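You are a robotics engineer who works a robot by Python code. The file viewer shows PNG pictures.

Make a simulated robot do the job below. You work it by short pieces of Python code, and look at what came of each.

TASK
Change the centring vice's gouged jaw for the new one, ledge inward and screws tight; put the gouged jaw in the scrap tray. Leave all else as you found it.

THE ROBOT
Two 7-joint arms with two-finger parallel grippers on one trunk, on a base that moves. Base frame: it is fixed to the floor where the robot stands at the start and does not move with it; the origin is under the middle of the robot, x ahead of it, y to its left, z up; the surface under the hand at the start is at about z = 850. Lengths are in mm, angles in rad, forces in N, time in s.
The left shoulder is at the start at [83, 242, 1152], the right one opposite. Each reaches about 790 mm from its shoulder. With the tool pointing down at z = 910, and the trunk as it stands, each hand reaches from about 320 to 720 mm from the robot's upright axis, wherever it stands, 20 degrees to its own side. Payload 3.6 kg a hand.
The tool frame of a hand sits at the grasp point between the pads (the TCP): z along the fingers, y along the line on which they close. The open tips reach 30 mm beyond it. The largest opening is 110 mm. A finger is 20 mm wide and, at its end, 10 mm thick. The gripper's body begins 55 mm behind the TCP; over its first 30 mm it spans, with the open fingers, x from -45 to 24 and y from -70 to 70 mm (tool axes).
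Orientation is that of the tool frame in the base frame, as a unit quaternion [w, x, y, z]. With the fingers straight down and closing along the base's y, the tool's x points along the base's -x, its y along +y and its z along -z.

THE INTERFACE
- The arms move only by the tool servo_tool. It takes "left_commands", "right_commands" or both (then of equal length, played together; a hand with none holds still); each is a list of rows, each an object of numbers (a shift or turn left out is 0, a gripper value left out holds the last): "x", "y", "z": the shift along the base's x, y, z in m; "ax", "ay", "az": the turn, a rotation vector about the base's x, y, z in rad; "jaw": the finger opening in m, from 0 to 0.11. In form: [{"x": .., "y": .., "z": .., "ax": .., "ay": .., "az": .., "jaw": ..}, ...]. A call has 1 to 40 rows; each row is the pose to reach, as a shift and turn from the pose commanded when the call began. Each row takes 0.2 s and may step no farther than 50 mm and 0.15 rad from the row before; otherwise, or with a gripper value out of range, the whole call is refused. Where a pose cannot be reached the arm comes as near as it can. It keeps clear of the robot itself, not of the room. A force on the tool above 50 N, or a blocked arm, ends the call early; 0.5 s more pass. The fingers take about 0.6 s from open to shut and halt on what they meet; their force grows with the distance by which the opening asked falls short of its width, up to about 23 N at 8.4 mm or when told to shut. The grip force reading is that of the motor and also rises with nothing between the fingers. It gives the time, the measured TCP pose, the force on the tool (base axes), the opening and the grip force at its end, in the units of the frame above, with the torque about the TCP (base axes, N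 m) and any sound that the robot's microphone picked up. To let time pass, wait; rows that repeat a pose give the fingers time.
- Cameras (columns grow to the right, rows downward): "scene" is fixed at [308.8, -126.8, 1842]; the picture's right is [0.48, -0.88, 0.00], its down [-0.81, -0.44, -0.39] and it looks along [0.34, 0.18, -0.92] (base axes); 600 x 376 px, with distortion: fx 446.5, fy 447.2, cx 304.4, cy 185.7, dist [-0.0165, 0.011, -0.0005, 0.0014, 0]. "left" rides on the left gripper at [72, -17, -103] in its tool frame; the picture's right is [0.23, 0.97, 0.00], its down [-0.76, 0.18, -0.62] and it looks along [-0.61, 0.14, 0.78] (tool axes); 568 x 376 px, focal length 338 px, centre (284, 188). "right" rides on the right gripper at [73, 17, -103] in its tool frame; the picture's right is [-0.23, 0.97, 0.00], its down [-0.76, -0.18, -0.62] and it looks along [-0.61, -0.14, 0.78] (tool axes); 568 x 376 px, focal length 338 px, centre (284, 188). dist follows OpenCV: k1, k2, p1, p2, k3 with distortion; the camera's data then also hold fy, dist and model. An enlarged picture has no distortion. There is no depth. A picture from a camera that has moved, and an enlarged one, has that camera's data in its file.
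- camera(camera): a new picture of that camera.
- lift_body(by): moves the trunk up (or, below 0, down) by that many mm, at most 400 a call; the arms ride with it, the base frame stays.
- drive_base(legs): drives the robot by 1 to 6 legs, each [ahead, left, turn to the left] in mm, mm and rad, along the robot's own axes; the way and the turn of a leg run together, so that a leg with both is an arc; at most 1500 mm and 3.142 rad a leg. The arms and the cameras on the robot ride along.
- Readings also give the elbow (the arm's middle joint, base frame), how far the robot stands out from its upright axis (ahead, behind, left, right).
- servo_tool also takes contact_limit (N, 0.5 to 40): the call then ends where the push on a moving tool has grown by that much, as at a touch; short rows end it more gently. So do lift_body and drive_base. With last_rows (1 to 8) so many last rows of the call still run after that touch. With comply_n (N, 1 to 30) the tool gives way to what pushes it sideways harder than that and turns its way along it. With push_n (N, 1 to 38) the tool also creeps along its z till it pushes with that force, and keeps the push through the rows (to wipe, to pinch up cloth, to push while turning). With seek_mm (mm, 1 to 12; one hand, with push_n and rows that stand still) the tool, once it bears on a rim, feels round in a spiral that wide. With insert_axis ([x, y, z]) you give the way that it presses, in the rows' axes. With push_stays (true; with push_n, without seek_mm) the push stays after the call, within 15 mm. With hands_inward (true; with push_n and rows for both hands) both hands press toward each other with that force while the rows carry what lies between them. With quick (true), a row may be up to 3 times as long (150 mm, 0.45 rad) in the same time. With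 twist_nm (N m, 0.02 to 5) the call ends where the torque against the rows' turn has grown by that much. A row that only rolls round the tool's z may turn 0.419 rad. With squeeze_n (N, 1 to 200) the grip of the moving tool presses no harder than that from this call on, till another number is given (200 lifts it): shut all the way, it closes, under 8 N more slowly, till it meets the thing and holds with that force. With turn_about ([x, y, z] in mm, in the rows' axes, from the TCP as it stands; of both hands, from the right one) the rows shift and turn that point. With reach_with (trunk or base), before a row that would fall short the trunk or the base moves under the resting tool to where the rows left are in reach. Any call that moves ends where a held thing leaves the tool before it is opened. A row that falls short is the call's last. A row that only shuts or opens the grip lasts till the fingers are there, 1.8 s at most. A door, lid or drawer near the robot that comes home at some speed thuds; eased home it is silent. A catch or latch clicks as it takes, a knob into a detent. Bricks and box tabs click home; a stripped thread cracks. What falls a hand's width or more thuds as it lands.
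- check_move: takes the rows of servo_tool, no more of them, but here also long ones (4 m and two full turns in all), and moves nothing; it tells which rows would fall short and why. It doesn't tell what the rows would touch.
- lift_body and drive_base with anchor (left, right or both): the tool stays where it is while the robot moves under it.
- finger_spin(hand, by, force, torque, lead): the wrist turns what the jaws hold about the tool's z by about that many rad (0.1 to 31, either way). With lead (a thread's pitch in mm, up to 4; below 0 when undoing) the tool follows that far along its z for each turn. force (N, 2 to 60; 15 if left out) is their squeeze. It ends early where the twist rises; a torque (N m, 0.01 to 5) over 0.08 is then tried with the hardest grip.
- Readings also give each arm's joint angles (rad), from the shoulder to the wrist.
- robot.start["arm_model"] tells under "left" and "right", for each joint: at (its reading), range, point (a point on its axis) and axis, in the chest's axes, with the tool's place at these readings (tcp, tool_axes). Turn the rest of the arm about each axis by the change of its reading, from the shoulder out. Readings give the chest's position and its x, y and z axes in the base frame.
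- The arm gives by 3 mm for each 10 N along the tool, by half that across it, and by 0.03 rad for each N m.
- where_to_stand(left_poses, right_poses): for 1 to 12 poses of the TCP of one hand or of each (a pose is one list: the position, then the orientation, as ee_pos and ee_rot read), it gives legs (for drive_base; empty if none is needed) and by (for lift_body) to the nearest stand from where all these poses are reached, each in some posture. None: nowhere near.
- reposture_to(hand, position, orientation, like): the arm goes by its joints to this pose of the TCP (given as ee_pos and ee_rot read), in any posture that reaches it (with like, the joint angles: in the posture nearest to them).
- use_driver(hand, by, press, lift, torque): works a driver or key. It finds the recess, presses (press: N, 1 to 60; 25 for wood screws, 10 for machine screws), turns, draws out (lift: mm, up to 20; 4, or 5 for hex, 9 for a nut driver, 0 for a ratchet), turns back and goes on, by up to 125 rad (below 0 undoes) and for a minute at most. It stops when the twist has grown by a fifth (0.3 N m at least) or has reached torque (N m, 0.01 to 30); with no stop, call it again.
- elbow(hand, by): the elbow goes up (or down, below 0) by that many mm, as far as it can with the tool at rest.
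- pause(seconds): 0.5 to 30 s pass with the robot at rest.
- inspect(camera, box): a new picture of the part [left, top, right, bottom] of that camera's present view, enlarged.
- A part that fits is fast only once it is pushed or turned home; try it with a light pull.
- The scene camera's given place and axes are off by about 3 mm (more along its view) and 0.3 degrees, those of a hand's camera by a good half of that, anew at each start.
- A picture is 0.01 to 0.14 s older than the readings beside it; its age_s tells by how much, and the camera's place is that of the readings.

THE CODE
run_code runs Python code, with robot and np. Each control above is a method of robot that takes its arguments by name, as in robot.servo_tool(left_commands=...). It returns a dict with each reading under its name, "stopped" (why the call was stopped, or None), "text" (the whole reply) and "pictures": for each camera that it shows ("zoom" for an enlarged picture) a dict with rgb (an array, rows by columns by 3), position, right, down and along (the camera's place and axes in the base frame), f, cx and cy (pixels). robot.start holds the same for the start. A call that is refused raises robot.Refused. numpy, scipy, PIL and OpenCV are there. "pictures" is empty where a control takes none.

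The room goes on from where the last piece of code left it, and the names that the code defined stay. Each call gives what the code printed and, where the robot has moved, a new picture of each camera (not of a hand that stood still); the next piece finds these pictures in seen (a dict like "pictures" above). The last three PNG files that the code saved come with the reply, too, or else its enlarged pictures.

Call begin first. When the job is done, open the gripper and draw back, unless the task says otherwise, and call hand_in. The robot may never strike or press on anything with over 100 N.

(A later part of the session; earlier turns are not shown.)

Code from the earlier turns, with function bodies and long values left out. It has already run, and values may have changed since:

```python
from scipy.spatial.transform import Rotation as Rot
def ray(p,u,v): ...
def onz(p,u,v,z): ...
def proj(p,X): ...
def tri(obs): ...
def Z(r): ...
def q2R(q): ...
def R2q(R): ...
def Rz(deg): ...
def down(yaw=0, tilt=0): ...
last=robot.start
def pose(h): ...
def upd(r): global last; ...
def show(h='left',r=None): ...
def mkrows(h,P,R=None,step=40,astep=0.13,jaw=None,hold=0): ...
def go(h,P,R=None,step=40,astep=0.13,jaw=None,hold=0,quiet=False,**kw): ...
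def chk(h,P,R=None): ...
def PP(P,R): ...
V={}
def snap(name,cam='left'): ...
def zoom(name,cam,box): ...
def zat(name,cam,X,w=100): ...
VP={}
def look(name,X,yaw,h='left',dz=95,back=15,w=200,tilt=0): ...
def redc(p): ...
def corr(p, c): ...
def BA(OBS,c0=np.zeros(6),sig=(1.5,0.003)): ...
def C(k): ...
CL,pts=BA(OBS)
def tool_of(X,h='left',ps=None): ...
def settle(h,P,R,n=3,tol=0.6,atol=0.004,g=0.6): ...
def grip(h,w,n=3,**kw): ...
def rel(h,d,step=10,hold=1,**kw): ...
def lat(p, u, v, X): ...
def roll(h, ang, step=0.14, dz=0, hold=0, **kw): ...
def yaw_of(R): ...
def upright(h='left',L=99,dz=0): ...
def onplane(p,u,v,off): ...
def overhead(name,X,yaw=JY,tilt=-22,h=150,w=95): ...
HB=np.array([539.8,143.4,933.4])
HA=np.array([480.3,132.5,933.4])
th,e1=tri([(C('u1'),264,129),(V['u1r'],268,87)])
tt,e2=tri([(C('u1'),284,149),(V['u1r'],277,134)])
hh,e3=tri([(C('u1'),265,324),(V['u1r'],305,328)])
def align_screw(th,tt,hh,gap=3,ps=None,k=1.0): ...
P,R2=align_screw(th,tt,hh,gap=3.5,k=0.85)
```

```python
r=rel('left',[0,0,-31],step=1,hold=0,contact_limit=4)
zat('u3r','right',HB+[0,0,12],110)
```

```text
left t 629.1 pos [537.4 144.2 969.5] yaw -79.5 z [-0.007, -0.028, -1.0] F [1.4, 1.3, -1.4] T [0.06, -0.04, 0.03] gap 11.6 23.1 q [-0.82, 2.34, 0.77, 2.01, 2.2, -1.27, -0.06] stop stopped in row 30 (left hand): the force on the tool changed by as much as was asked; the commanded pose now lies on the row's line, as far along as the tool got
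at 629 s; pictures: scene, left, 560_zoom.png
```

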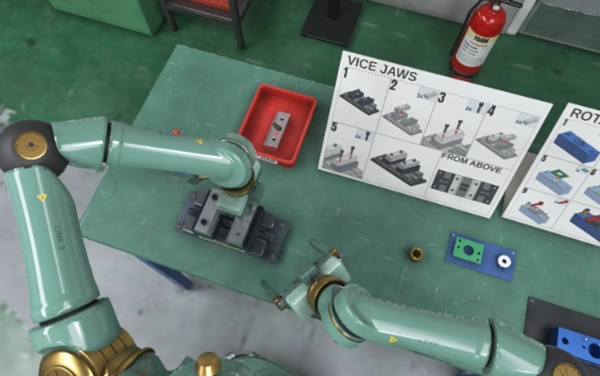

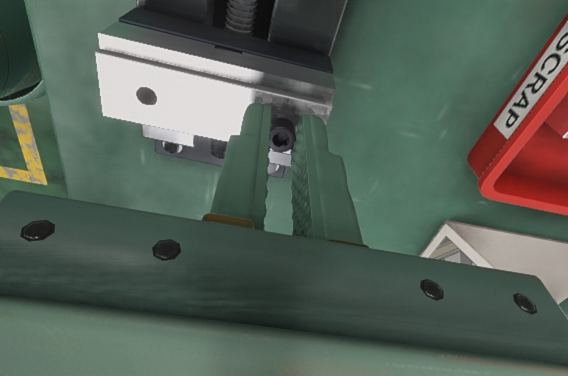

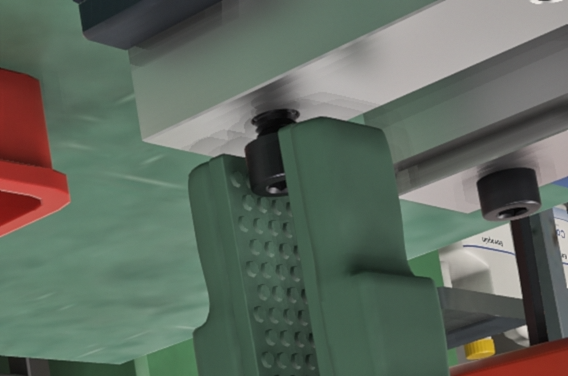

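```python
grip('left',22,n=3)
rel('left',[0,0,25],step=6)
zat('u4r','right',HB+[0,0,12],110)
go('left',[HB[0],HB[1],1050],down(-79.5),step=30)
T=np.array([558.6,445.3])
go('left',[T[0],T[1],1050],down(-79.5),step=35,jaw=22,hold=1)
go('left',[T[0],T[1],930],down(-79.5),step=15,hold=2,contact_limit=6); settle('left',[T[0],T[1],930],down(-79.5),n=2); show(); print(last['left_elbow'])
zat('w1','left',[T[0],T[1],892],140); VP['w1']=pose('left')
```

```text
left t 630.0 pos [536.2 143.8 969.9] yaw -79.6 z [-0.015, -0.034, -0.999] F [-0.8, 1.0, 0.2] T [0.02, 0.0, -0.01] gap 21.6 0.1 q [-0.82, 2.34, 0.77, 2.01, 2.21, -1.27, -0.06] stop None
left t 631.3 pos [537.2 144.9 993.8] yaw -79.6 z [-0.015, -0.034, -0.999] F [0.1, -0.1, -0.3] T [0.03, -0.03, 0.0] gap 21.6 0.0 q [-0.76, 2.34, 0.77, 2.01, 2.28, -1.32, -0.07] stop None
left t 632.2 pos [ 541.   145.2 1051.4] yaw -79.4 z [-0.002, 0.001, -1.0] F [0.2, -0.2, 0.1] T [0.0, -0.02, 0.03] gap 21.6 0.2 q [-0.61, 2.37, 0.77, 1.98, 2.44, -1.45, -0.06] stop None
left t 634.5 pos [ 556.2  442.3 1050.2] yaw -79.4 z [-0.002, 0.001, -1.0] F [-0.6, 0.1, 0.2] T [0.01, -0.02, 0.02] gap 21.6 0.1 q [-0.57, 1.91, 0.66, 1.41, 2.42, -1.84, -0.75] stop None
left t 639.9 pos [561.4 446.4 927.4] yaw -79.4 z [-0.002, 0.001, -1.0] F [0.6, 0.2, 0.4] T [0.01, 0.04, -0.02] gap 21.6 0.0 q [-0.89, 1.92, 0.67, 1.39, 2.24, -1.43, -0.93] stop None
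left t 641.3 pos [557.8 446.1 929.4] yaw -79.4 z [0.004, -0.008, -1.0] F [-0.1, -0.3, 0.2] T [0.0, 0.0, 0.02] gap 21.6 0.0 q [-0.87, 1.9, 0.66, 1.4, 2.24, -1.44, -0.93] stop None
[284.1, 431.6, 1212.7]
at 641 s; pictures: scene, left, 565_zoom.png, 572_zoom.png
```

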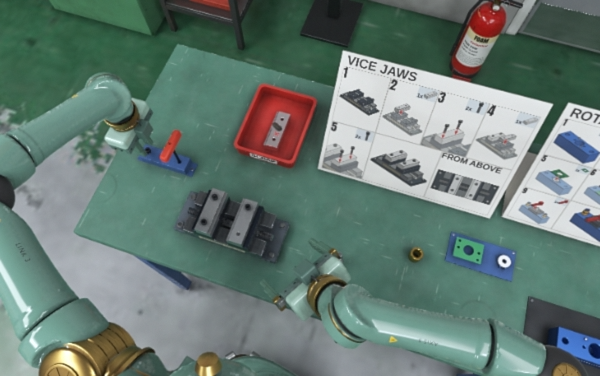

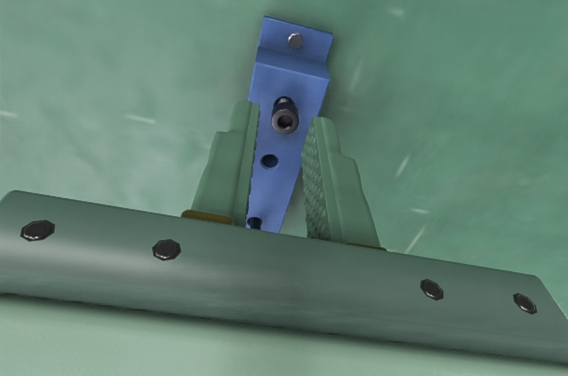

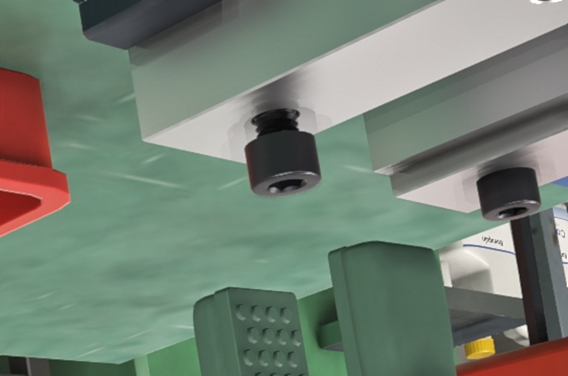

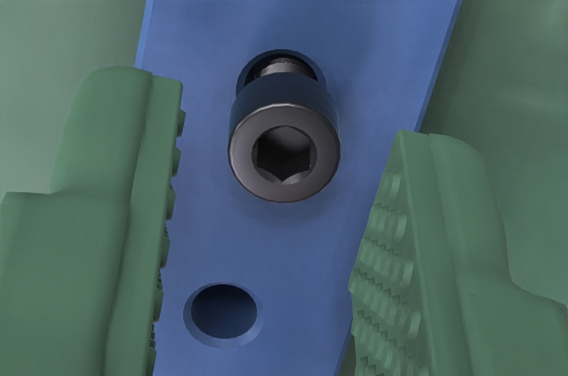

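```python
X=onz(C('w1'),285,153,892); Xh=onz(C('w1'),281,88,878); t=tool_of(X,ps=VP['w1']); print(X,Xh,t)
T=Xh[:2]+np.array([-1.0,0.8]); print(T)
r=go('left',[T[0],T[1],914.3],down(-79.5),step=3,hold=2,contact_limit=3)
settle('left',[T[0],T[1],914.3],down(-79.5),n=3); show()
zat('w2','left',[T[0],T[1],892],140); VP['w2']=pose('left')
grip('left',0,n=5,squeeze_n=200)
zat('w3','left',[T[0],T[1],892],140); VP['w3']=pose('left')
r=rel('left',[0,0,32],step=3,contact_limit=6)
zat('w4','left',pose('left')[0]+[0,0,-40],140); VP['w4']=pose('left')
```

```text
[558.66 447.23 892.  ] [557.68 448.28 878.  ] [ 1.28  0.98 37.39]
[556.68 449.08]
left t 643.1 pos [556.5 447.3 916.5] yaw -79.5 z [-0.002, 0.001, -1.0] F [0.0, 0.5, -0.4] T [-0.01, 0.02, 0.0] gap 21.6 0.2 q [-0.91, 1.91, 0.66, 1.39, 2.22, -1.4, -0.95] stop None
left t 645.2 pos [557.4 449.5 915.7] yaw -79.5 z [-0.002, 0.001, -1.0] F [-0.2, -0.1, -0.4] T [0.0, 0.02, 0.01] gap 21.6 0.1 q [-0.91, 1.91, 0.66, 1.39, 2.22, -1.39, -0.96] stop None
left t 646.6 pos [556.  450.2 914.3] yaw -79.5 z [-0.0, 0.003, -1.0] F [1.3, 1.7, 0.5] T [0.07, -0.06, 0.0] gap 11.8 23.4 q [-0.91, 1.91, 0.66, 1.39, 2.22, -1.39, -0.96] stop None
left t 649.3 pos [554.8 451.  947.6] yaw -79.5 z [-0.002, 0.001, -1.0] F [-1.0, 0.0, -0.8] T [-0.01, -0.01, 0.03] gap 11.8 22.9 q [-0.81, 1.89, 0.65, 1.41, 2.25, -1.5, -0.91] stop None
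at 649 s; pictures: scene, left, 579_zoom.png, 582_zoom.png, 585_zoom.png
```

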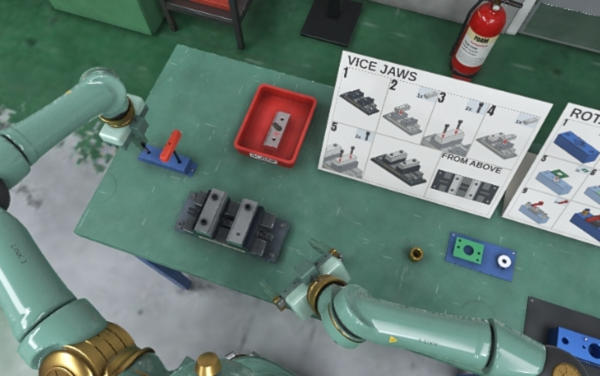

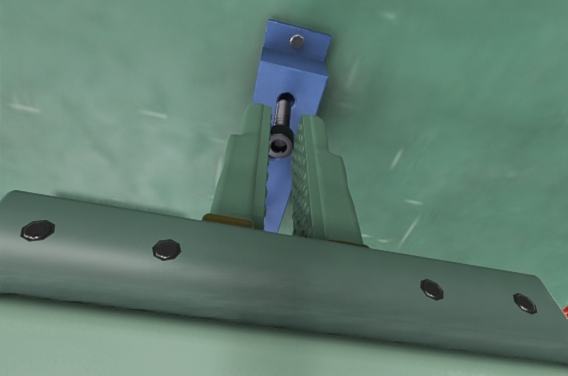

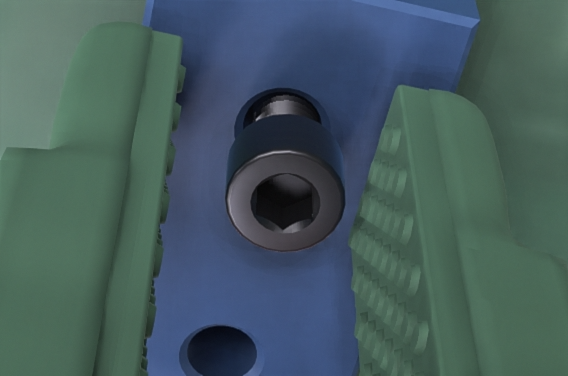

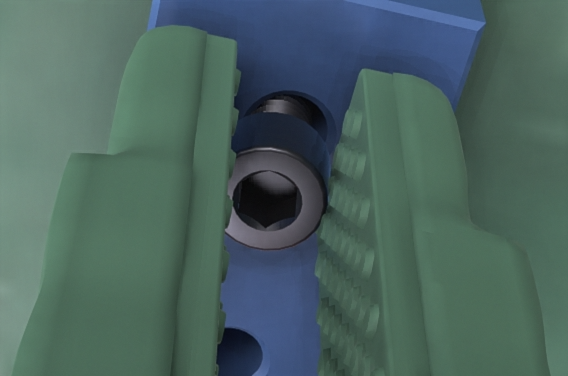

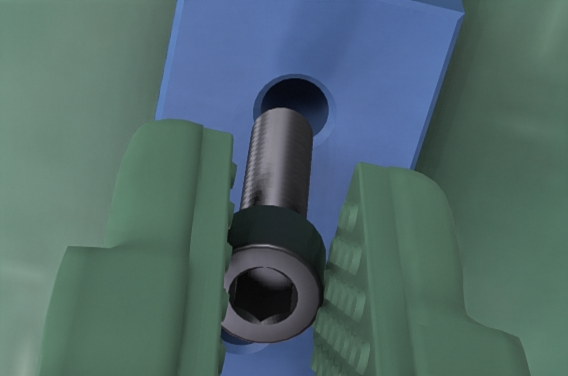

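```python
rel('left',[0,0,115],step=30)
go('left',[HA[0],HA[1],1055],down(-79.5),step=35,hold=1)
go('left',[HA[0]-1,HA[1],1001],down(-79.5),step=15,hold=2); settle('left',[HA[0]-1,HA[1],1001],down(-79.5),n=2); show()
zat('u1','left',HA+[0,0,14],130); VP['u1']=pose('left')
zat('u1r','right',HA+[0,0,20],120)
```

```text
left t 650.6 pos [ 554.1  449.4 1061.3] yaw -79.5 z [-0.002, 0.001, -1.0] F [-0.1, -0.7, -0.4] T [-0.01, -0.02, 0.01] gap 11.8 23.2 q [-0.52, 1.92, 0.62, 1.38, 2.45, -1.87, -0.77] stop None
left t 653.3 pos [ 479.   133.4 1053.2] yaw -79.3 z [0.003, 0.0, -1.0] F [1.3, 0.2, -0.1] T [0.0, 0.03, 0.0] gap 11.8 22.8 q [-0.49, 2.31, 0.75, 2.23, 2.41, -1.42, 0.08] stop None
left t 654.6 pos [ 482.7  130.  1002.4] yaw -79.8 z [-0.0, 0.003, -1.0] F [-0.3, -0.6, -0.5] T [-0.02, -0.02, 0.01] gap 11.9 23.2 q [-0.65, 2.33, 0.74, 2.24, 2.22, -1.31, 0.12] stop None
left t 656.1 pos [ 478.9  133.  1001.7] yaw -79.9 z [-0.002, 0.001, -1.0] F [-0.2, -0.1, -0.2] T [0.02, -0.07, -0.01] gap 11.9 23.2 q [-0.64, 2.31, 0.73, 2.25, 2.21, -1.31, 0.12] stop None
at 656 s; pictures: scene, left, 593_zoom.png, 595_zoom.png
```

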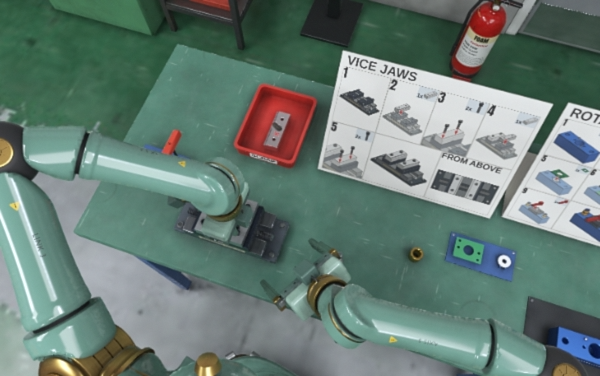

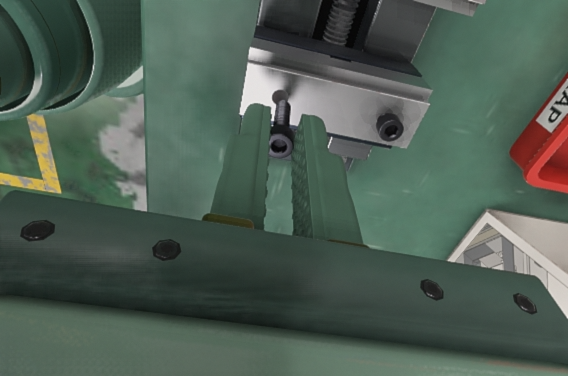

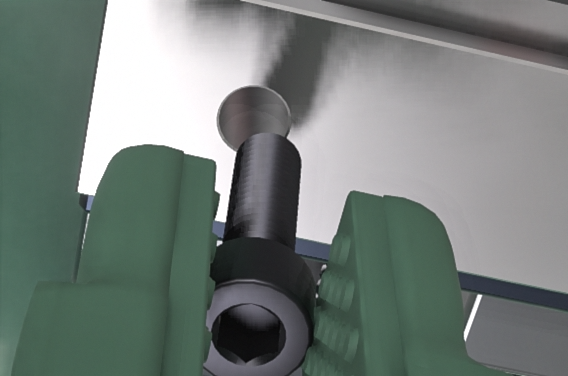

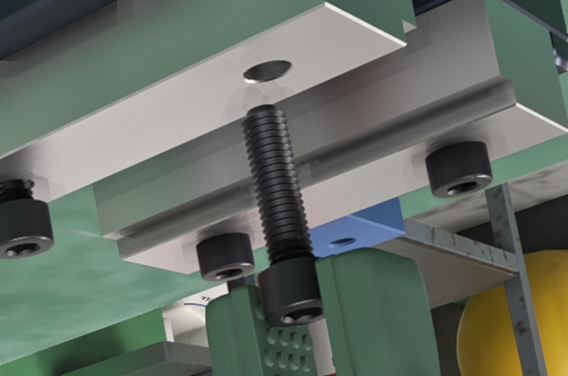

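```python
th,e1=tri([(C('u1'),254,120),(V['u1r'],268,71)]); tt,e2=tri([(C('u1'),267,162),(V['u1r'],262,113)]); hh,e3=tri([(C('u1'),249,335),(V['u1r'],297,314)])
print(th,e1,tt,e2,hh,e3); print('tip-hole',tt-th,'tip-head',tt-hh,np.linalg.norm(tt-hh))
P,R2=align_screw(th,tt,hh,gap=3.5,k=0.85); print(P,R2[:,2])
go('left',P,R2,step=3,astep=0.02,hold=2); settle('left',P,R2,n=3); show()
zat('u2','left',HA+[0,0,10],120); VP['u2']=pose('left')
zat('u2r','right',HA+[0,0,18],120)
```

```text
[478.38 130.77 932.57] [0.07, 0.07] [480.59 129.61 940.08] [0.01, 0.01] [480.01 127.71 977.3 ] [0.45, 0.45]
tip-hole [ 2.21 -1.16  7.5 ] tip-head [  0.58   1.9  -37.22] 37.27724586635618
[477.5  136.83 997.51] [-0.01 -0.04 -1.  ]
left t 657.2 pos [479.1 136.4 997.1] yaw -79.9 z [-0.012, -0.042, -0.999] F [-0.6, -0.6, -0.1] T [-0.08, -0.01, 0.06] gap 11.9 23.3 q [-0.66, 2.26, 0.72, 2.25, 2.21, -1.29, 0.07] stop None
left t 659.3 pos [476.8 136.2 999.1] yaw -79.9 z [-0.012, -0.042, -0.999] F [-0.5, 0.1, -0.1] T [0.01, -0.01, 0.02] gap 11.9 23.1 q [-0.65, 2.27, 0.72, 2.25, 2.22, -1.29, 0.07] stop None
at 659 s; pictures: scene, left, 602_zoom.png, 604_zoom.png
```

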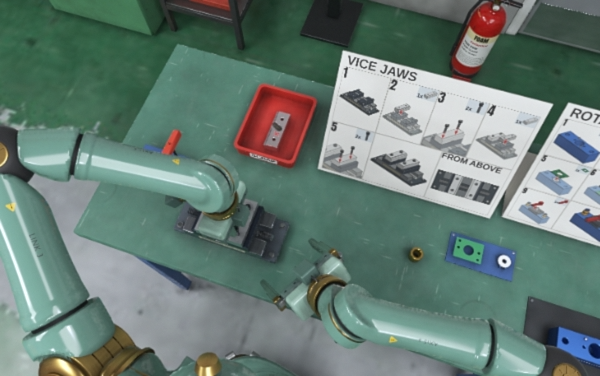

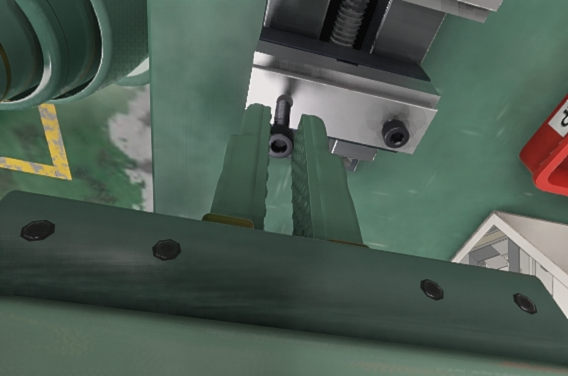

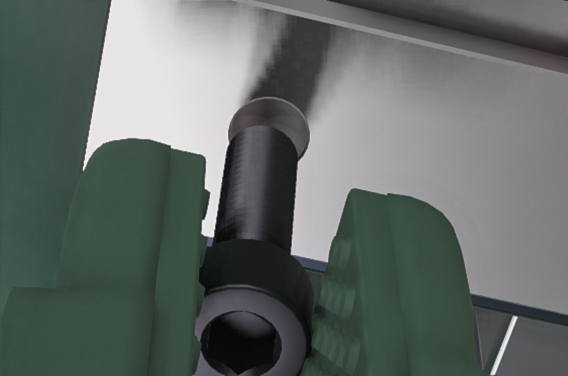

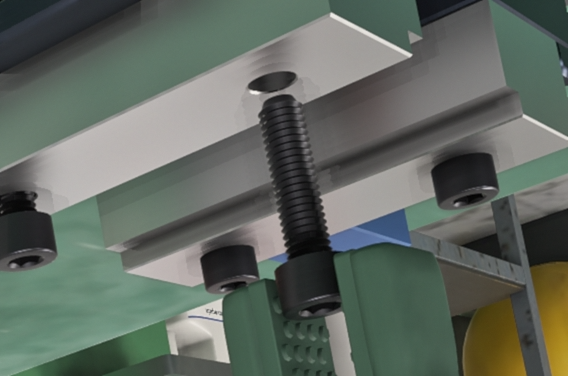

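```python
r=rel('left',[0.5,0.3,-4],step=1,hold=0,contact_limit=4)
if not r['stopped']: r=rel('left',[0,0,-28],step=1,hold=0,contact_limit=4)
zat('u3r','right',HA+[0,0,12],120)
```

```text
left t 660.6 pos [477.6 135.8 994.3] yaw -79.9 z [-0.014, -0.045, -0.999] F [-0.2, -0.3, -0.9] T [-0.02, 0.04, -0.01] gap 11.9 23.2 q [-0.66, 2.27, 0.72, 2.25, 2.2, -1.28, 0.07] stop None
left t 666.4 pos [478.6 135.6 969.4] yaw -79.8 z [-0.015, -0.042, -0.999] F [0.3, 1.8, 0.8] T [0.02, 0.01, 0.0] gap 11.9 23.2 q [-0.73, 2.28, 0.7, 2.25, 2.11, -1.22, 0.08] stop stopped in row 26 (left hand): the force on the tool changed by as much as was asked; the commanded pose now lies on the row's line, as far along as the tool got
at 666 s; pictures: scene, left, 609_zoom.png
```

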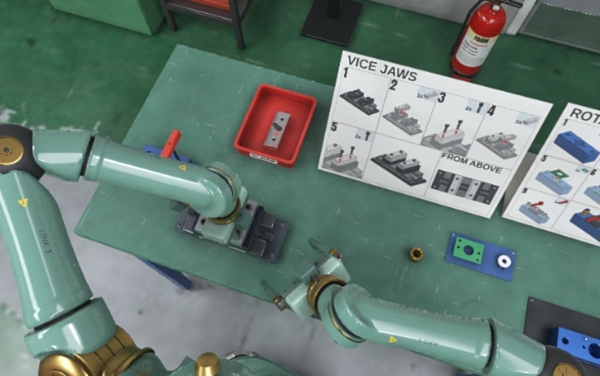

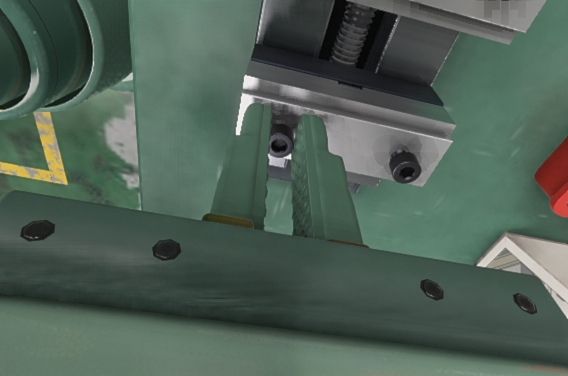

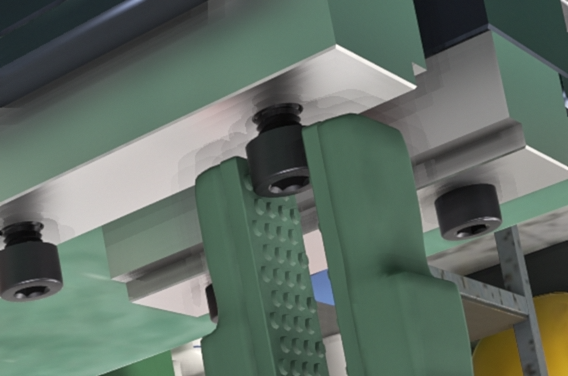

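```python
grip('left',22,n=3)
PA=np.array([479.6,132.3,970.6])
go('left',PA+[0,0,3],down(-79.5),step=2,astep=0.02,hold=2); settle('left',PA,down(-79.5),n=3); show()
zat('x1','left',HA+[0,0,13],140); VP['x1']=pose('left')
zat('x1r','right',HA+[0,0,12],120)
```

```text
left t 667.4 pos [478.8 135.4 969.2] yaw -79.8 z [-0.016, -0.041, -0.999] F [0.5, 0.4, -0.1] T [-0.02, -0.01, 0.04] gap 21.6 0.1 q [-0.73, 2.28, 0.7, 2.24, 2.11, -1.22, 0.08] stop None
left t 668.4 pos [479.4 132.9 974.2] yaw -79.3 z [-0.004, -0.005, -1.0] F [-0.2, 0.1, 0.4] T [0.03, -0.01, 0.03] gap 21.6 0.1 q [-0.7, 2.32, 0.7, 2.26, 2.11, -1.23, 0.13] stop None
left t 670.5 pos [479.2 135.5 970. ] yaw -79.9 z [-0.0, 0.006, -1.0] F [-0.3, 0.4, -0.3] T [0.0, 0.0, -0.01] gap 21.6 0.1 q [-0.72, 2.33, 0.69, 2.25, 2.1, -1.23, 0.13] stop None
at 671 s; pictures: scene, left, 617_zoom.png, 619_zoom.png
```

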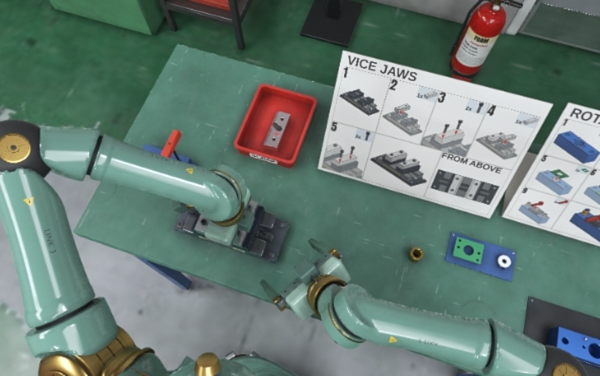

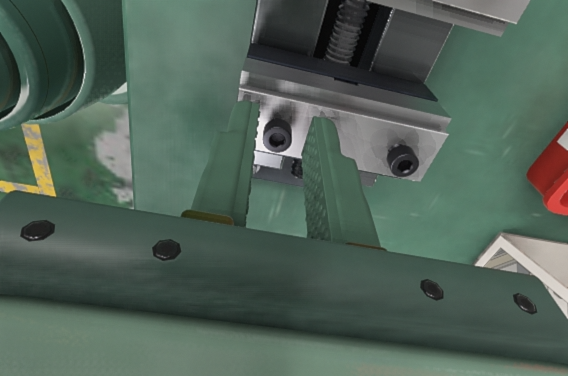

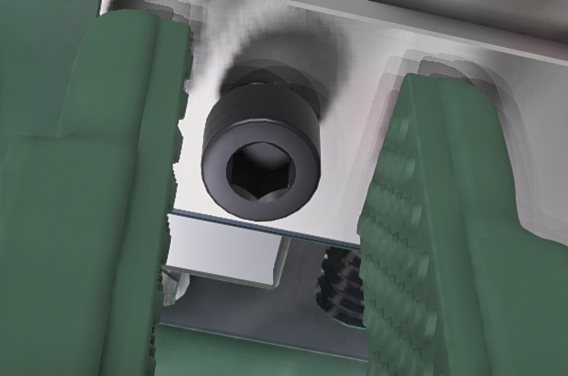

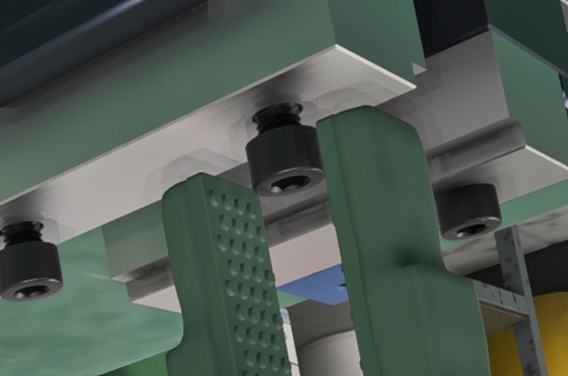

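```python
t=tool_of(onz(C('x1'),261,170,946.4),ps=VP['x1']); print(t)
p,R=VP['x1']; d=R@np.array([t[0]+1.3,t[1]-1.1,0]); print(d)
rel('left',[d[0],d[1],0.4],hold=2)
r=upd(robot.finger_spin(hand='left',by=12,force=15,lead=1.25)); show(); print(r['text'].split('chest axes')[1])
zat('x2r','right',HA+[0,0,12],120)
```

```text
[-4.23 -0.68 23.58]
[-1.24 -3.2  -0.02]
left t 671.2 pos [479.  131.6 971.4] yaw -79.9 z [-0.0, 0.006, -1.0] F [0.1, 0.0, -0.1] T [-0.01, 0.0, -0.01] gap 21.6 0.2 q [-0.71, 2.34, 0.7, 2.26, 2.1, -1.23, 0.14] stop None
left t 707.0 pos [479.4 131.3 971.7] yaw 132.8 z [-0.002, 0.016, -1.0] F [-0.8, 0.1, 0.1] T [0.02, 0.04, -0.02] gap 19.8 0.1 q [-0.75, 2.32, 0.75, 2.26, 2.1, -1.29, -2.4] stop None
: [[0.9872, -0.0032, -0.1595], [0.0032, 1.0, -0.0002], [0.1595, -0.0003, 0.9872]]
fingers rolled: 12.008
strokes: 5
at 707 s; pictures: scene, left, 624_zoom.png
```

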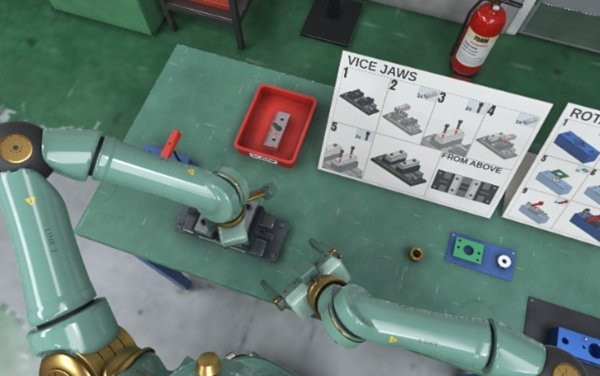

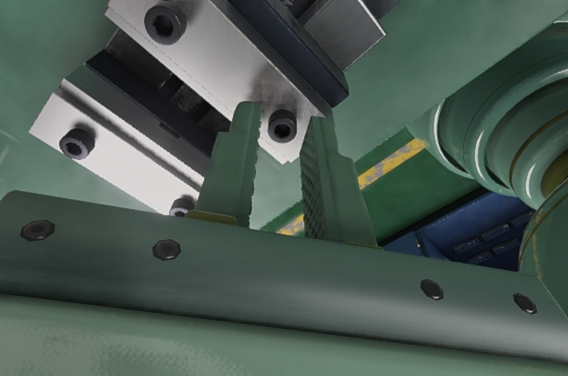

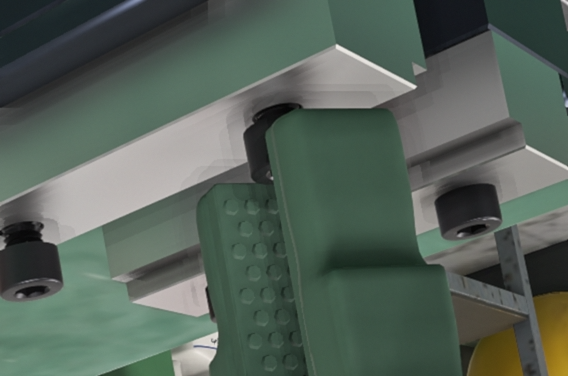

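```python
rel('left',[0,0,22],step=8)
zat('x3r','right',HA+[0,0,12],120)
PB=np.array([538.6,143.2,970.3])
go('left',PB+[0,0,22],down(-160),step=10); go('left',PB+[0,0,20],down(-79.5),step=10,jaw=22,hold=1)
go('left',PB,down(-79.5),step=3,hold=2,contact_limit=4); settle('left',PB,down(-79.5),n=2); show()
zat('x4','left',HB+[0,0,13],140); VP['x4']=pose('left')
```

```text
left t 708.0 pos [479.2 132.4 993.4] yaw 132.8 z [-0.002, 0.016, -1.0] F [-0.1, 0.3, 0.1] T [0.0, -0.01, 0.0] gap 19.8 0.1 q [-0.68, 2.31, 0.76, 2.26, 2.18, -1.33, -2.42] stop None
left t 710.3 pos [539.5 143.9 991.9] yaw -160.2 z [0.003, -0.004, -1.0] F [-0.1, 1.1, -0.4] T [0.0, 0.03, 0.01] gap 19.8 0.0 q [-0.71, 2.39, 0.71, 2.02, 2.27, -1.27, -1.48] stop None
left t 713.0 pos [536.3 141.9 992.5] yaw -79.3 z [-0.003, -0.0, -1.0] F [0.5, -0.1, -1.1] T [0.0, 0.02, 0.02] gap 21.9 0.1 q [-0.73, 2.39, 0.72, 2.02, 2.25, -1.27, -0.06] stop None
left t 715.1 pos [538.2 143.8 969.4] yaw -79.4 z [-0.003, -0.0, -1.0] F [-0.1, 0.1, 0.7] T [-0.02, -0.01, -0.01] gap 21.9 0.0 q [-0.78, 2.4, 0.7, 2.01, 2.19, -1.22, -0.06] stop None
left t 716.5 pos [539.2 144.  969.1] yaw -79.4 z [0.003, 0.003, -1.0] F [0.6, 0.5, -0.4] T [-0.03, -0.02, -0.05] gap 21.9 0.0 q [-0.78, 2.4, 0.7, 2.02, 2.18, -1.22, -0.05] stop None
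at 717 s; pictures: scene, left, 628_zoom.png, 635_zoom.png
```

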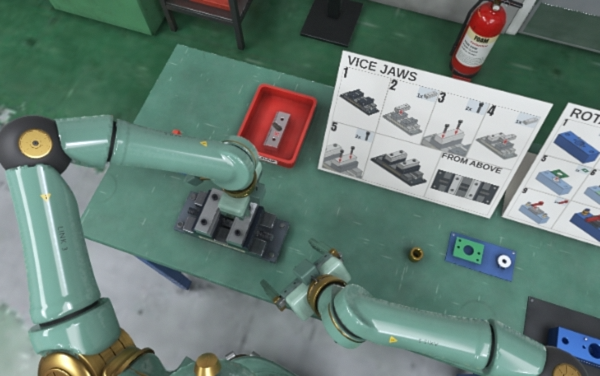

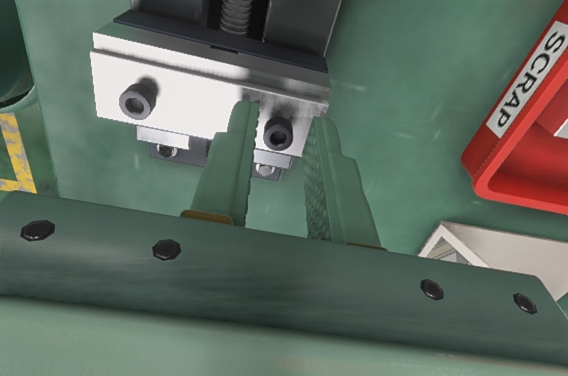

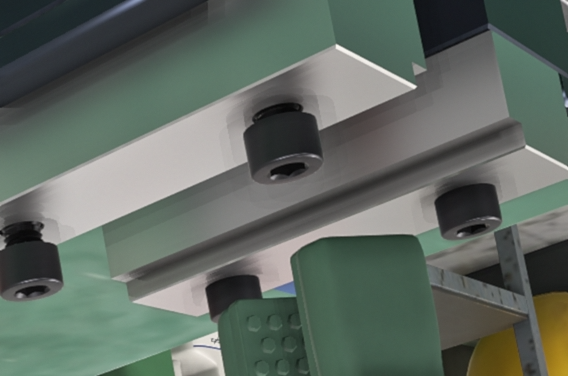

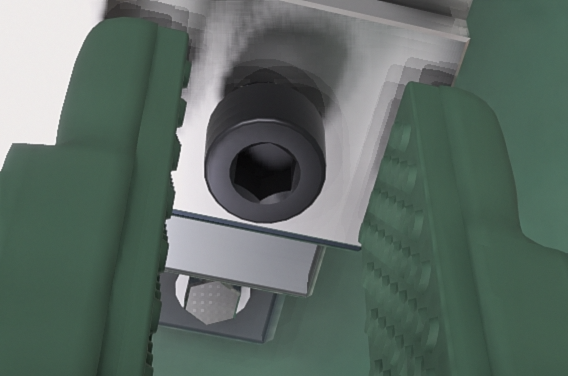

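```python
t=tool_of(onz(C('x4'),265,172,946.4),ps=VP['x4']); print(t)
p,R=VP['x4']; d=R@np.array([t[0]+1.3,t[1]-1.1,0])*0.8; print(d)
rel('left',[d[0],d[1],0.8],hold=2)
r=upd(robot.finger_spin(hand='left',by=12,force=15,lead=1.25)); show(); print(r['text'].split('chest axes')[1])
PBs=pose('left')
go('left',PBs[0],down(-160),hold=0); go('left',[PBs[0][0],PBs[0][1],968],down(-79.5),hold=2)
zat('x5r','right',HB+[0,0,12],120)
zat('x5','left',HB+[0,0,13],140); VP['x5']=pose('left')
```

```text
[-1.86 -0.29 22.69]
[-1.01 -0.64 -0.  ]
left t 717.2 pos [537.8 141.7 969.9] yaw -79.4 z [0.003, 0.003, -1.0] F [-0.2, -1.1, 0.9] T [0.02, -0.02, 0.01] gap 21.9 0.0 q [-0.78, 2.4, 0.7, 2.02, 2.18, -1.22, -0.05] stop None
left t 752.7 pos [537.3 142.5 967.1] yaw 132.7 z [0.002, 0.01, -1.0] F [-0.1, -0.4, -0.3] T [-0.02, 0.02, 0.01] gap 19.9 0.1 q [-0.95, 2.3, 0.94, 2.02, 2.14, -1.43, -2.5] stop None
: [[0.9876, -0.0032, -0.157], [0.0032, 1.0, -0.0001], [0.157, -0.0004, 0.9876]]
fingers rolled: 12.008
strokes: 5
left t 755.2 pos [537.3 142.8 967.3] yaw -160.2 z [0.008, -0.001, -1.0] F [0.3, 0.2, -1.0] T [-0.03, 0.03, -0.02] gap 19.9 0.0 q [-0.78, 2.4, 0.7, 2.02, 2.17, -1.2, -1.46] stop None
left t 757.9 pos [536.4 142.3 968.7] yaw -79.3 z [-0.001, -0.002, -1.0] F [0.1, 0.2, 0.5] T [0.0, 0.02, 0.0] gap 19.9 0.0 q [-0.77, 2.41, 0.69, 2.02, 2.2, -1.2, -0.06] stop None
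at 758 s; pictures: scene, 642_zoom.png, 644_zoom.png
```

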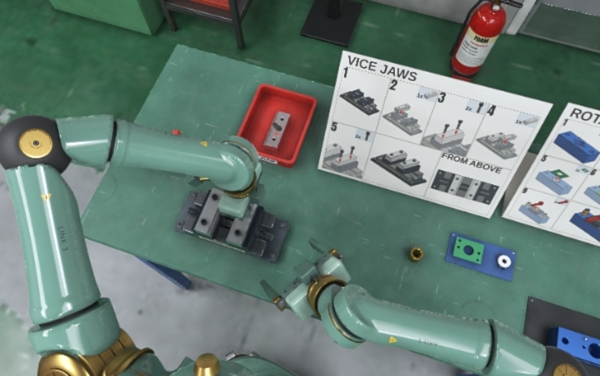

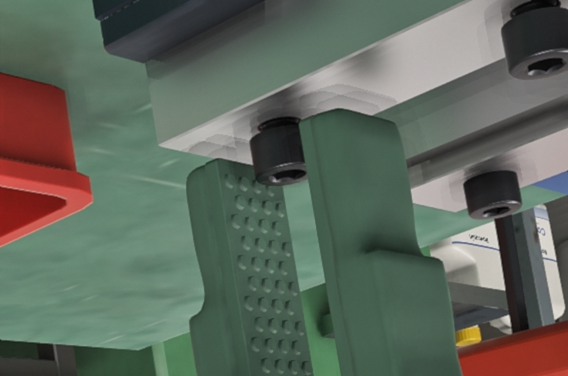

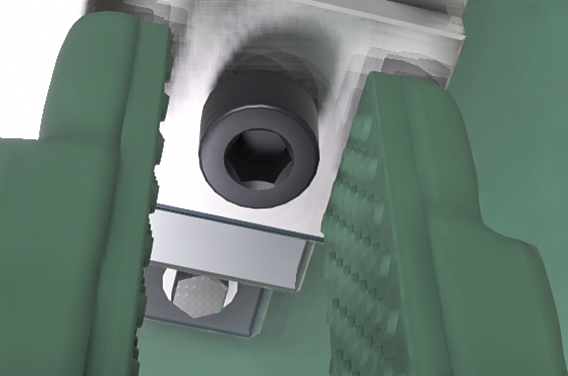

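```python
rel('left',[1.2,0.3,-0.5],hold=2)
r=upd(robot.finger_spin(hand='left',by=17,force=15,lead=1.25)); show(); print(r['text'].split('chest axes')[1])
rel('left',[0,0,22],step=8)
zat('x6r','right',HB+[0,0,12],120)
```

```text
left t 758.6 pos [538.2 142.4 968.3] yaw -79.5 z [-0.005, -0.003, -1.0] F [-0.1, -0.1, 0.6] T [0.0, 0.01, -0.02] gap 19.9 0.0 q [-0.78, 2.41, 0.69, 2.01, 2.2, -1.2, -0.07] stop None
left t 820.5 pos [537.8 142.8 967.8] yaw -81.7 z [-0.009, -0.008, -1.0] F [0.3, 0.0, 0.3] T [0.01, 0.01, 0.05] gap 20.9 0.0 q [-0.71, 2.48, 0.58, 2.01, 2.24, -1.09, -0.19] stop None
: [[0.9877, -0.0032, -0.1564], [0.0033, 1.0, -0.0002], [0.1564, -0.0003, 0.9877]]
fingers rolled: 16.773
strokes: 8
left t 821.7 pos [538.2 141.8 990. ] yaw -81.7 z [-0.011, -0.009, -1.0] F [0.4, 0.3, -0.3] T [0.03, -0.01, 0.0] gap 20.9 0.1 q [-0.7, 2.42, 0.67, 2.01, 2.28, -1.22, -0.14] stop None
at 822 s; pictures: scene, left, 650_zoom.png
```

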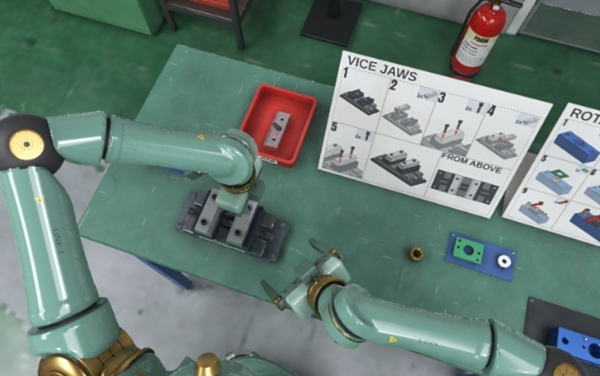

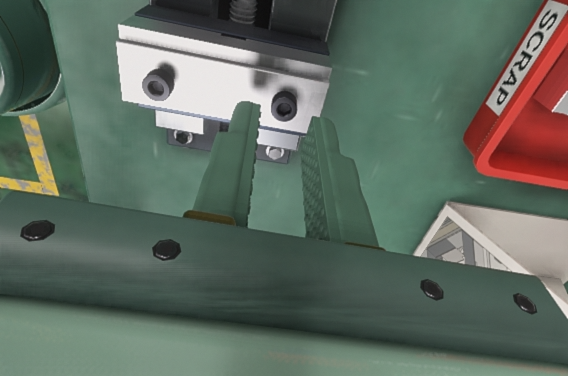

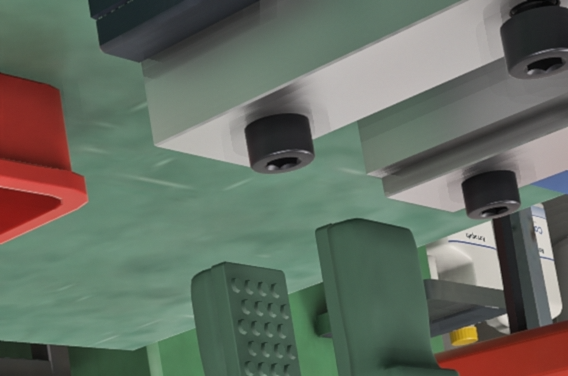

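```python
PA=np.array([479.2,131.8,968.3])
go('left',PA+[0,0,21],down(-79.5),step=15,hold=1,jaw=22)
go('left',PA,down(-79.5),step=3,hold=2,contact_limit=4); settle('left',PA,down(-79.5),n=3); show()
zat('x7','left',HA+[0,0,11],140); VP['x7']=pose('left')
r=upd(robot.finger_spin(hand='left',by=16,force=15,lead=1.25)); show(); print(r['text'].split('chest axes')[1])
rel('left',[0,0,24],step=8)
zat('x8r','right',HA+[0,0,12],120)
```

```text
left t 822.8 pos [478.2 133.3 990. ] yaw -79.6 z [0.012, -0.002, -1.0] F [0.2, 0.6, -0.4] T [-0.03, -0.02, 0.02] gap 21.6 0.0 q [-0.64, 2.35, 0.66, 2.26, 2.14, -1.21, 0.11] stop None
left t 825.0 pos [480.  131.7 967.2] yaw -79.8 z [-0.004, 0.001, -1.0] F [0.1, -0.2, 0.0] T [-0.02, 0.03, -0.01] gap 21.6 0.0 q [-0.72, 2.36, 0.66, 2.24, 2.08, -1.18, 0.12] stop None
left t 827.1 pos [479.2 131.3 967.9] yaw -79.2 z [-0.003, 0.003, -1.0] F [-0.2, -0.1, -0.4] T [-0.04, 0.01, -0.02] gap 21.6 0.0 q [-0.71, 2.36, 0.66, 2.25, 2.09, -1.18, 0.13] stop None
left t 884.3 pos [479.5 131.4 967.9] yaw -144.6 z [-0.003, 0.003, -1.0] F [0.2, 0.2, 0.6] T [-0.02, 0.03, -0.02] gap 21.6 0.1 q [-0.7, 2.38, 0.64, 2.25, 2.08, -1.15, -1.02] stop it turns too hard, or the strokes slip, at about 0.20 N m
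: [[0.9879, -0.0032, -0.1552], [0.0033, 1.0, -0.0001], [0.1552, -0.0004, 0.9879]]
fingers rolled: 13.456
strokes: 8
stopped: it turns too hard, or the strokes slip, at about 0.20 N m
left t 885.5 pos [478.2 131.7 991.2] yaw -144.6 z [-0.003, 0.003, -1.0] F [0.5, -0.8, 0.6] T [0.02, 0.0, 0.0] gap 21.6 0.0 q [-0.63, 2.37, 0.65, 2.25, 2.17, -1.2, -1.05] stop None
at 885 s; pictures: scene, left, 658_zoom.png, 662_zoom.png
```

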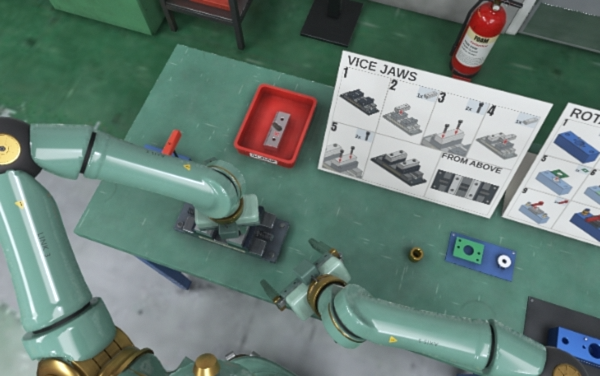

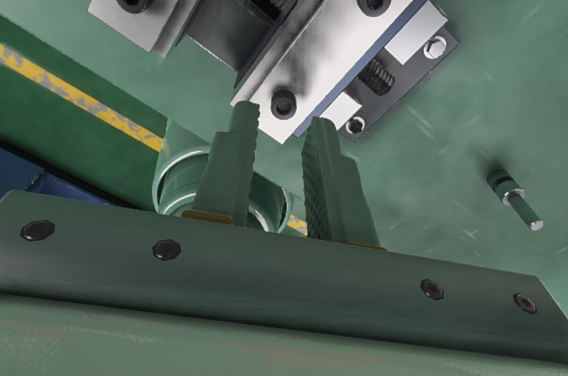

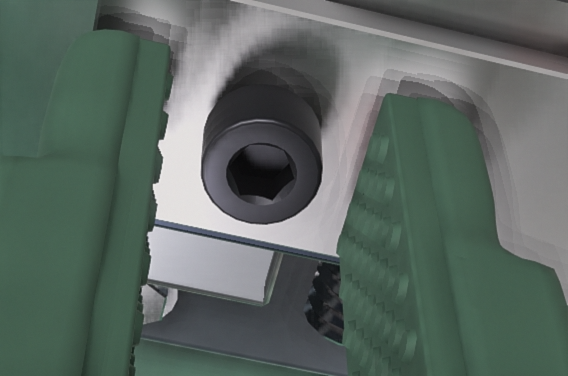

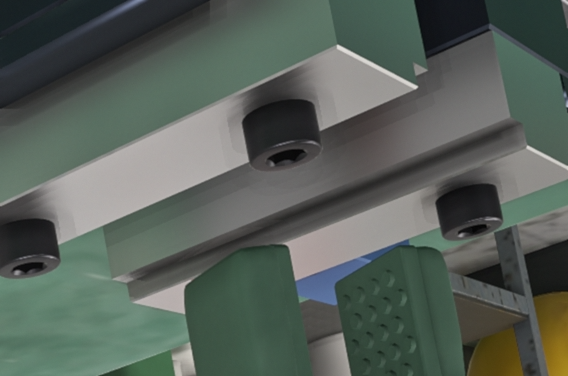

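```python
go('left',[490,150,1055],down(-100),step=30,jaw=50)
K0=[574,367,920]
look('k4',K0,-80,dz=130,back=20,w=260)
look('k5',K0,10,dz=130,back=20,w=260)
```

```text
left t 887.0 pos [ 491.4  147.7 1057.7] yaw -99.9 z [-0.001, 0.002, -1.0] F [-0.3, 0.4, -0.5] T [-0.01, -0.02, 0.04] gap 49.5 0.1 q [-0.43, 2.36, 0.61, 2.17, 2.44, -1.33, -0.42] stop None
left t 889.6 pos [ 573.7  387.4 1046.2] yaw -80.1 z [0.003, 0.003, -1.0] F [-0.8, 0.8, -0.6] T [0.01, -0.01, 0.01] gap 49.5 0.0 q [-0.48, 2.1, 0.42, 1.51, 2.48, -1.58, -0.77] stop None
left t 893.3 pos [ 550.5  364.8 1053.3] yaw 9.9 z [0.002, 0.004, -1.0] F [-0.5, 0.4, 0.7] T [0.0, -0.02, -0.01] gap 49.5 0.0 q [-0.29, 2.24, 0.12, 1.66, 2.56, -1.38, 0.73] stop None
at 893 s; pictures: scene, left, 669_zoom.png, 674_zoom.png
```

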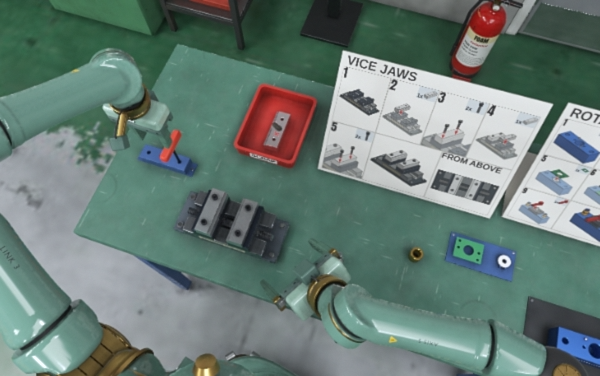

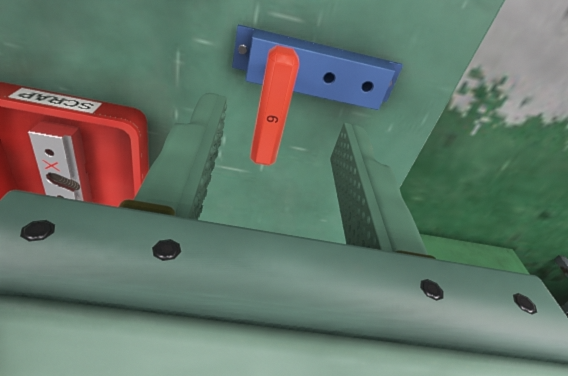

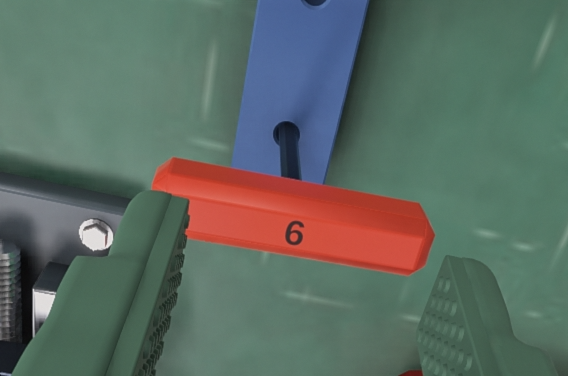

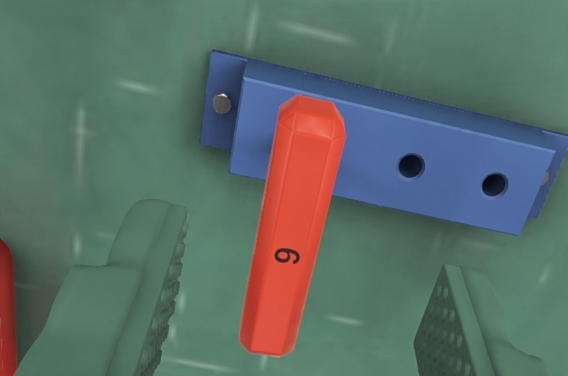

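```python
six,er=tri([(C('k4z'),294,233),(C('k5z'),287,256)]); print(six,er)
print(onz(C('k4z'),294,233,964.2),onz(C('k5z'),287,256,964.2),'hole',onz(C('k4z'),286,134,878), 'shaft',onz(C('k4z'),288,135,878))
print('H1',onz(C('k5z'),411,166,878),pts['H1'])
print([onz(C('k5z'),*q,964) for q in [(293,131),(330,137),(254,352),(283,355)]])
print([onz(C('k4z'),*q,964) for q in [(190,205),(420,240),(190,228),(415,263)]])
```

```text
[577.41 371.62 964.44] [0.15, 0.15]
[577.31 371.6  964.2 ] [577.68 371.6  964.2 ] hole [573.83 367.46 878.  ] shaft [574.64 367.42 878.  ]
H1 [565.63 415.65 878.  ] [564.22 413.78 879.41]
[array([544.34, 359.67, 964.  ]), array([541.96, 369.03, 964.  ]), array([612.84, 374.68, 964.  ]), array([610.28, 383.52, 964.  ])]
[array([548.78, 367.94, 964.  ]), array([609.99, 383.4 , 964.  ]), array([550.78, 361.58, 964.  ]), array([612.09, 376.61, 964.  ])]
at 893 s; pictures: none, as the robot has not moved
```

```python
zt=np.array([-0.034,-0.03,-1]);zt/=np.linalg.norm(zt)
RK=Rot.from_rotvec(np.cross([0,0,-1],zt)).as_matrix()@down(12.7); print(RK[:,2])
PK=np.array([576.6,370.2,952.])
go('left',PK-zt*50,RK,step=15,hold=1,jaw=44)
go('left',PK,RK,step=8,hold=2,contact_limit=4); settle('left',PK,RK,n=3); show()
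snap('kg3'); VP['kg3']=pose('left'); zoom('kg3z','left',[164,60,404,220])
grip('left',0,n=5,squeeze_n=200)
zoom('kg4z','left',[164,60,404,220])
upright()
r=rel('left',[0,0,34],step=4,contact_limit=8)
zat('ks','scene',[573,367,900],70)
```

```text
[-0.03 -0.03 -1.  ]
left t 894.8 pos [ 578.4  370.9 1000.7] yaw 12.7 z [-0.036, -0.034, -0.999] F [0.7, -0.4, -0.9] T [0.0, -0.02, -0.02] gap 43.6 0.1 q [-0.57, 2.24, 0.26, 1.49, 2.58, -1.33, 0.69] stop None
left t 897.3 pos [576.8 370.2 953.9] yaw 12.7 z [-0.029, -0.031, -0.999] F [-0.5, 0.6, -0.8] T [-0.02, 0.02, 0.0] gap 43.6 0.0 q [-0.68, 2.22, 0.27, 1.51, 2.49, -1.2, 0.67] stop None
left t 899.5 pos [577.2 369.9 952.4] yaw 13.1 z [-0.039, -0.029, -0.999] F [0.1, 0.4, 0.2] T [-0.02, -0.02, -0.01] gap 43.6 0.1 q [-0.69, 2.23, 0.27, 1.5, 2.51, -1.2, 0.67] stop None
left t 900.9 pos [577.3 369.7 952.2] yaw 12.8 z [-0.035, -0.028, -0.999] F [-0.8, -0.7, -0.3] T [-0.04, 0.07, -0.03] gap 17.3 22.9 q [-0.69, 2.23, 0.27, 1.5, 2.5, -1.2, 0.67] stop None
left t 901.9 pos [573.9 366.4 952.5] yaw 12.9 z [0.004, 0.0, -1.0] F [1.3, 0.2, 0.1] T [-0.05, -0.06, 0.0] gap 17.3 22.9 q [-0.64, 2.22, 0.24, 1.57, 2.41, -1.13, 0.71] stop None
left t 904.2 pos [570.5 367.2 985.3] yaw 12.7 z [-0.002, -0.0, -1.0] F [-0.1, -0.1, -0.7] T [0.01, 0.02, 0.03] gap 17.3 22.6 q [-0.55, 2.22, 0.22, 1.58, 2.47, -1.23, 0.73] stop None
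at 904 s; pictures: scene, left, 682_zoom.png, 684_zoom.png, 688_zoom.png
```

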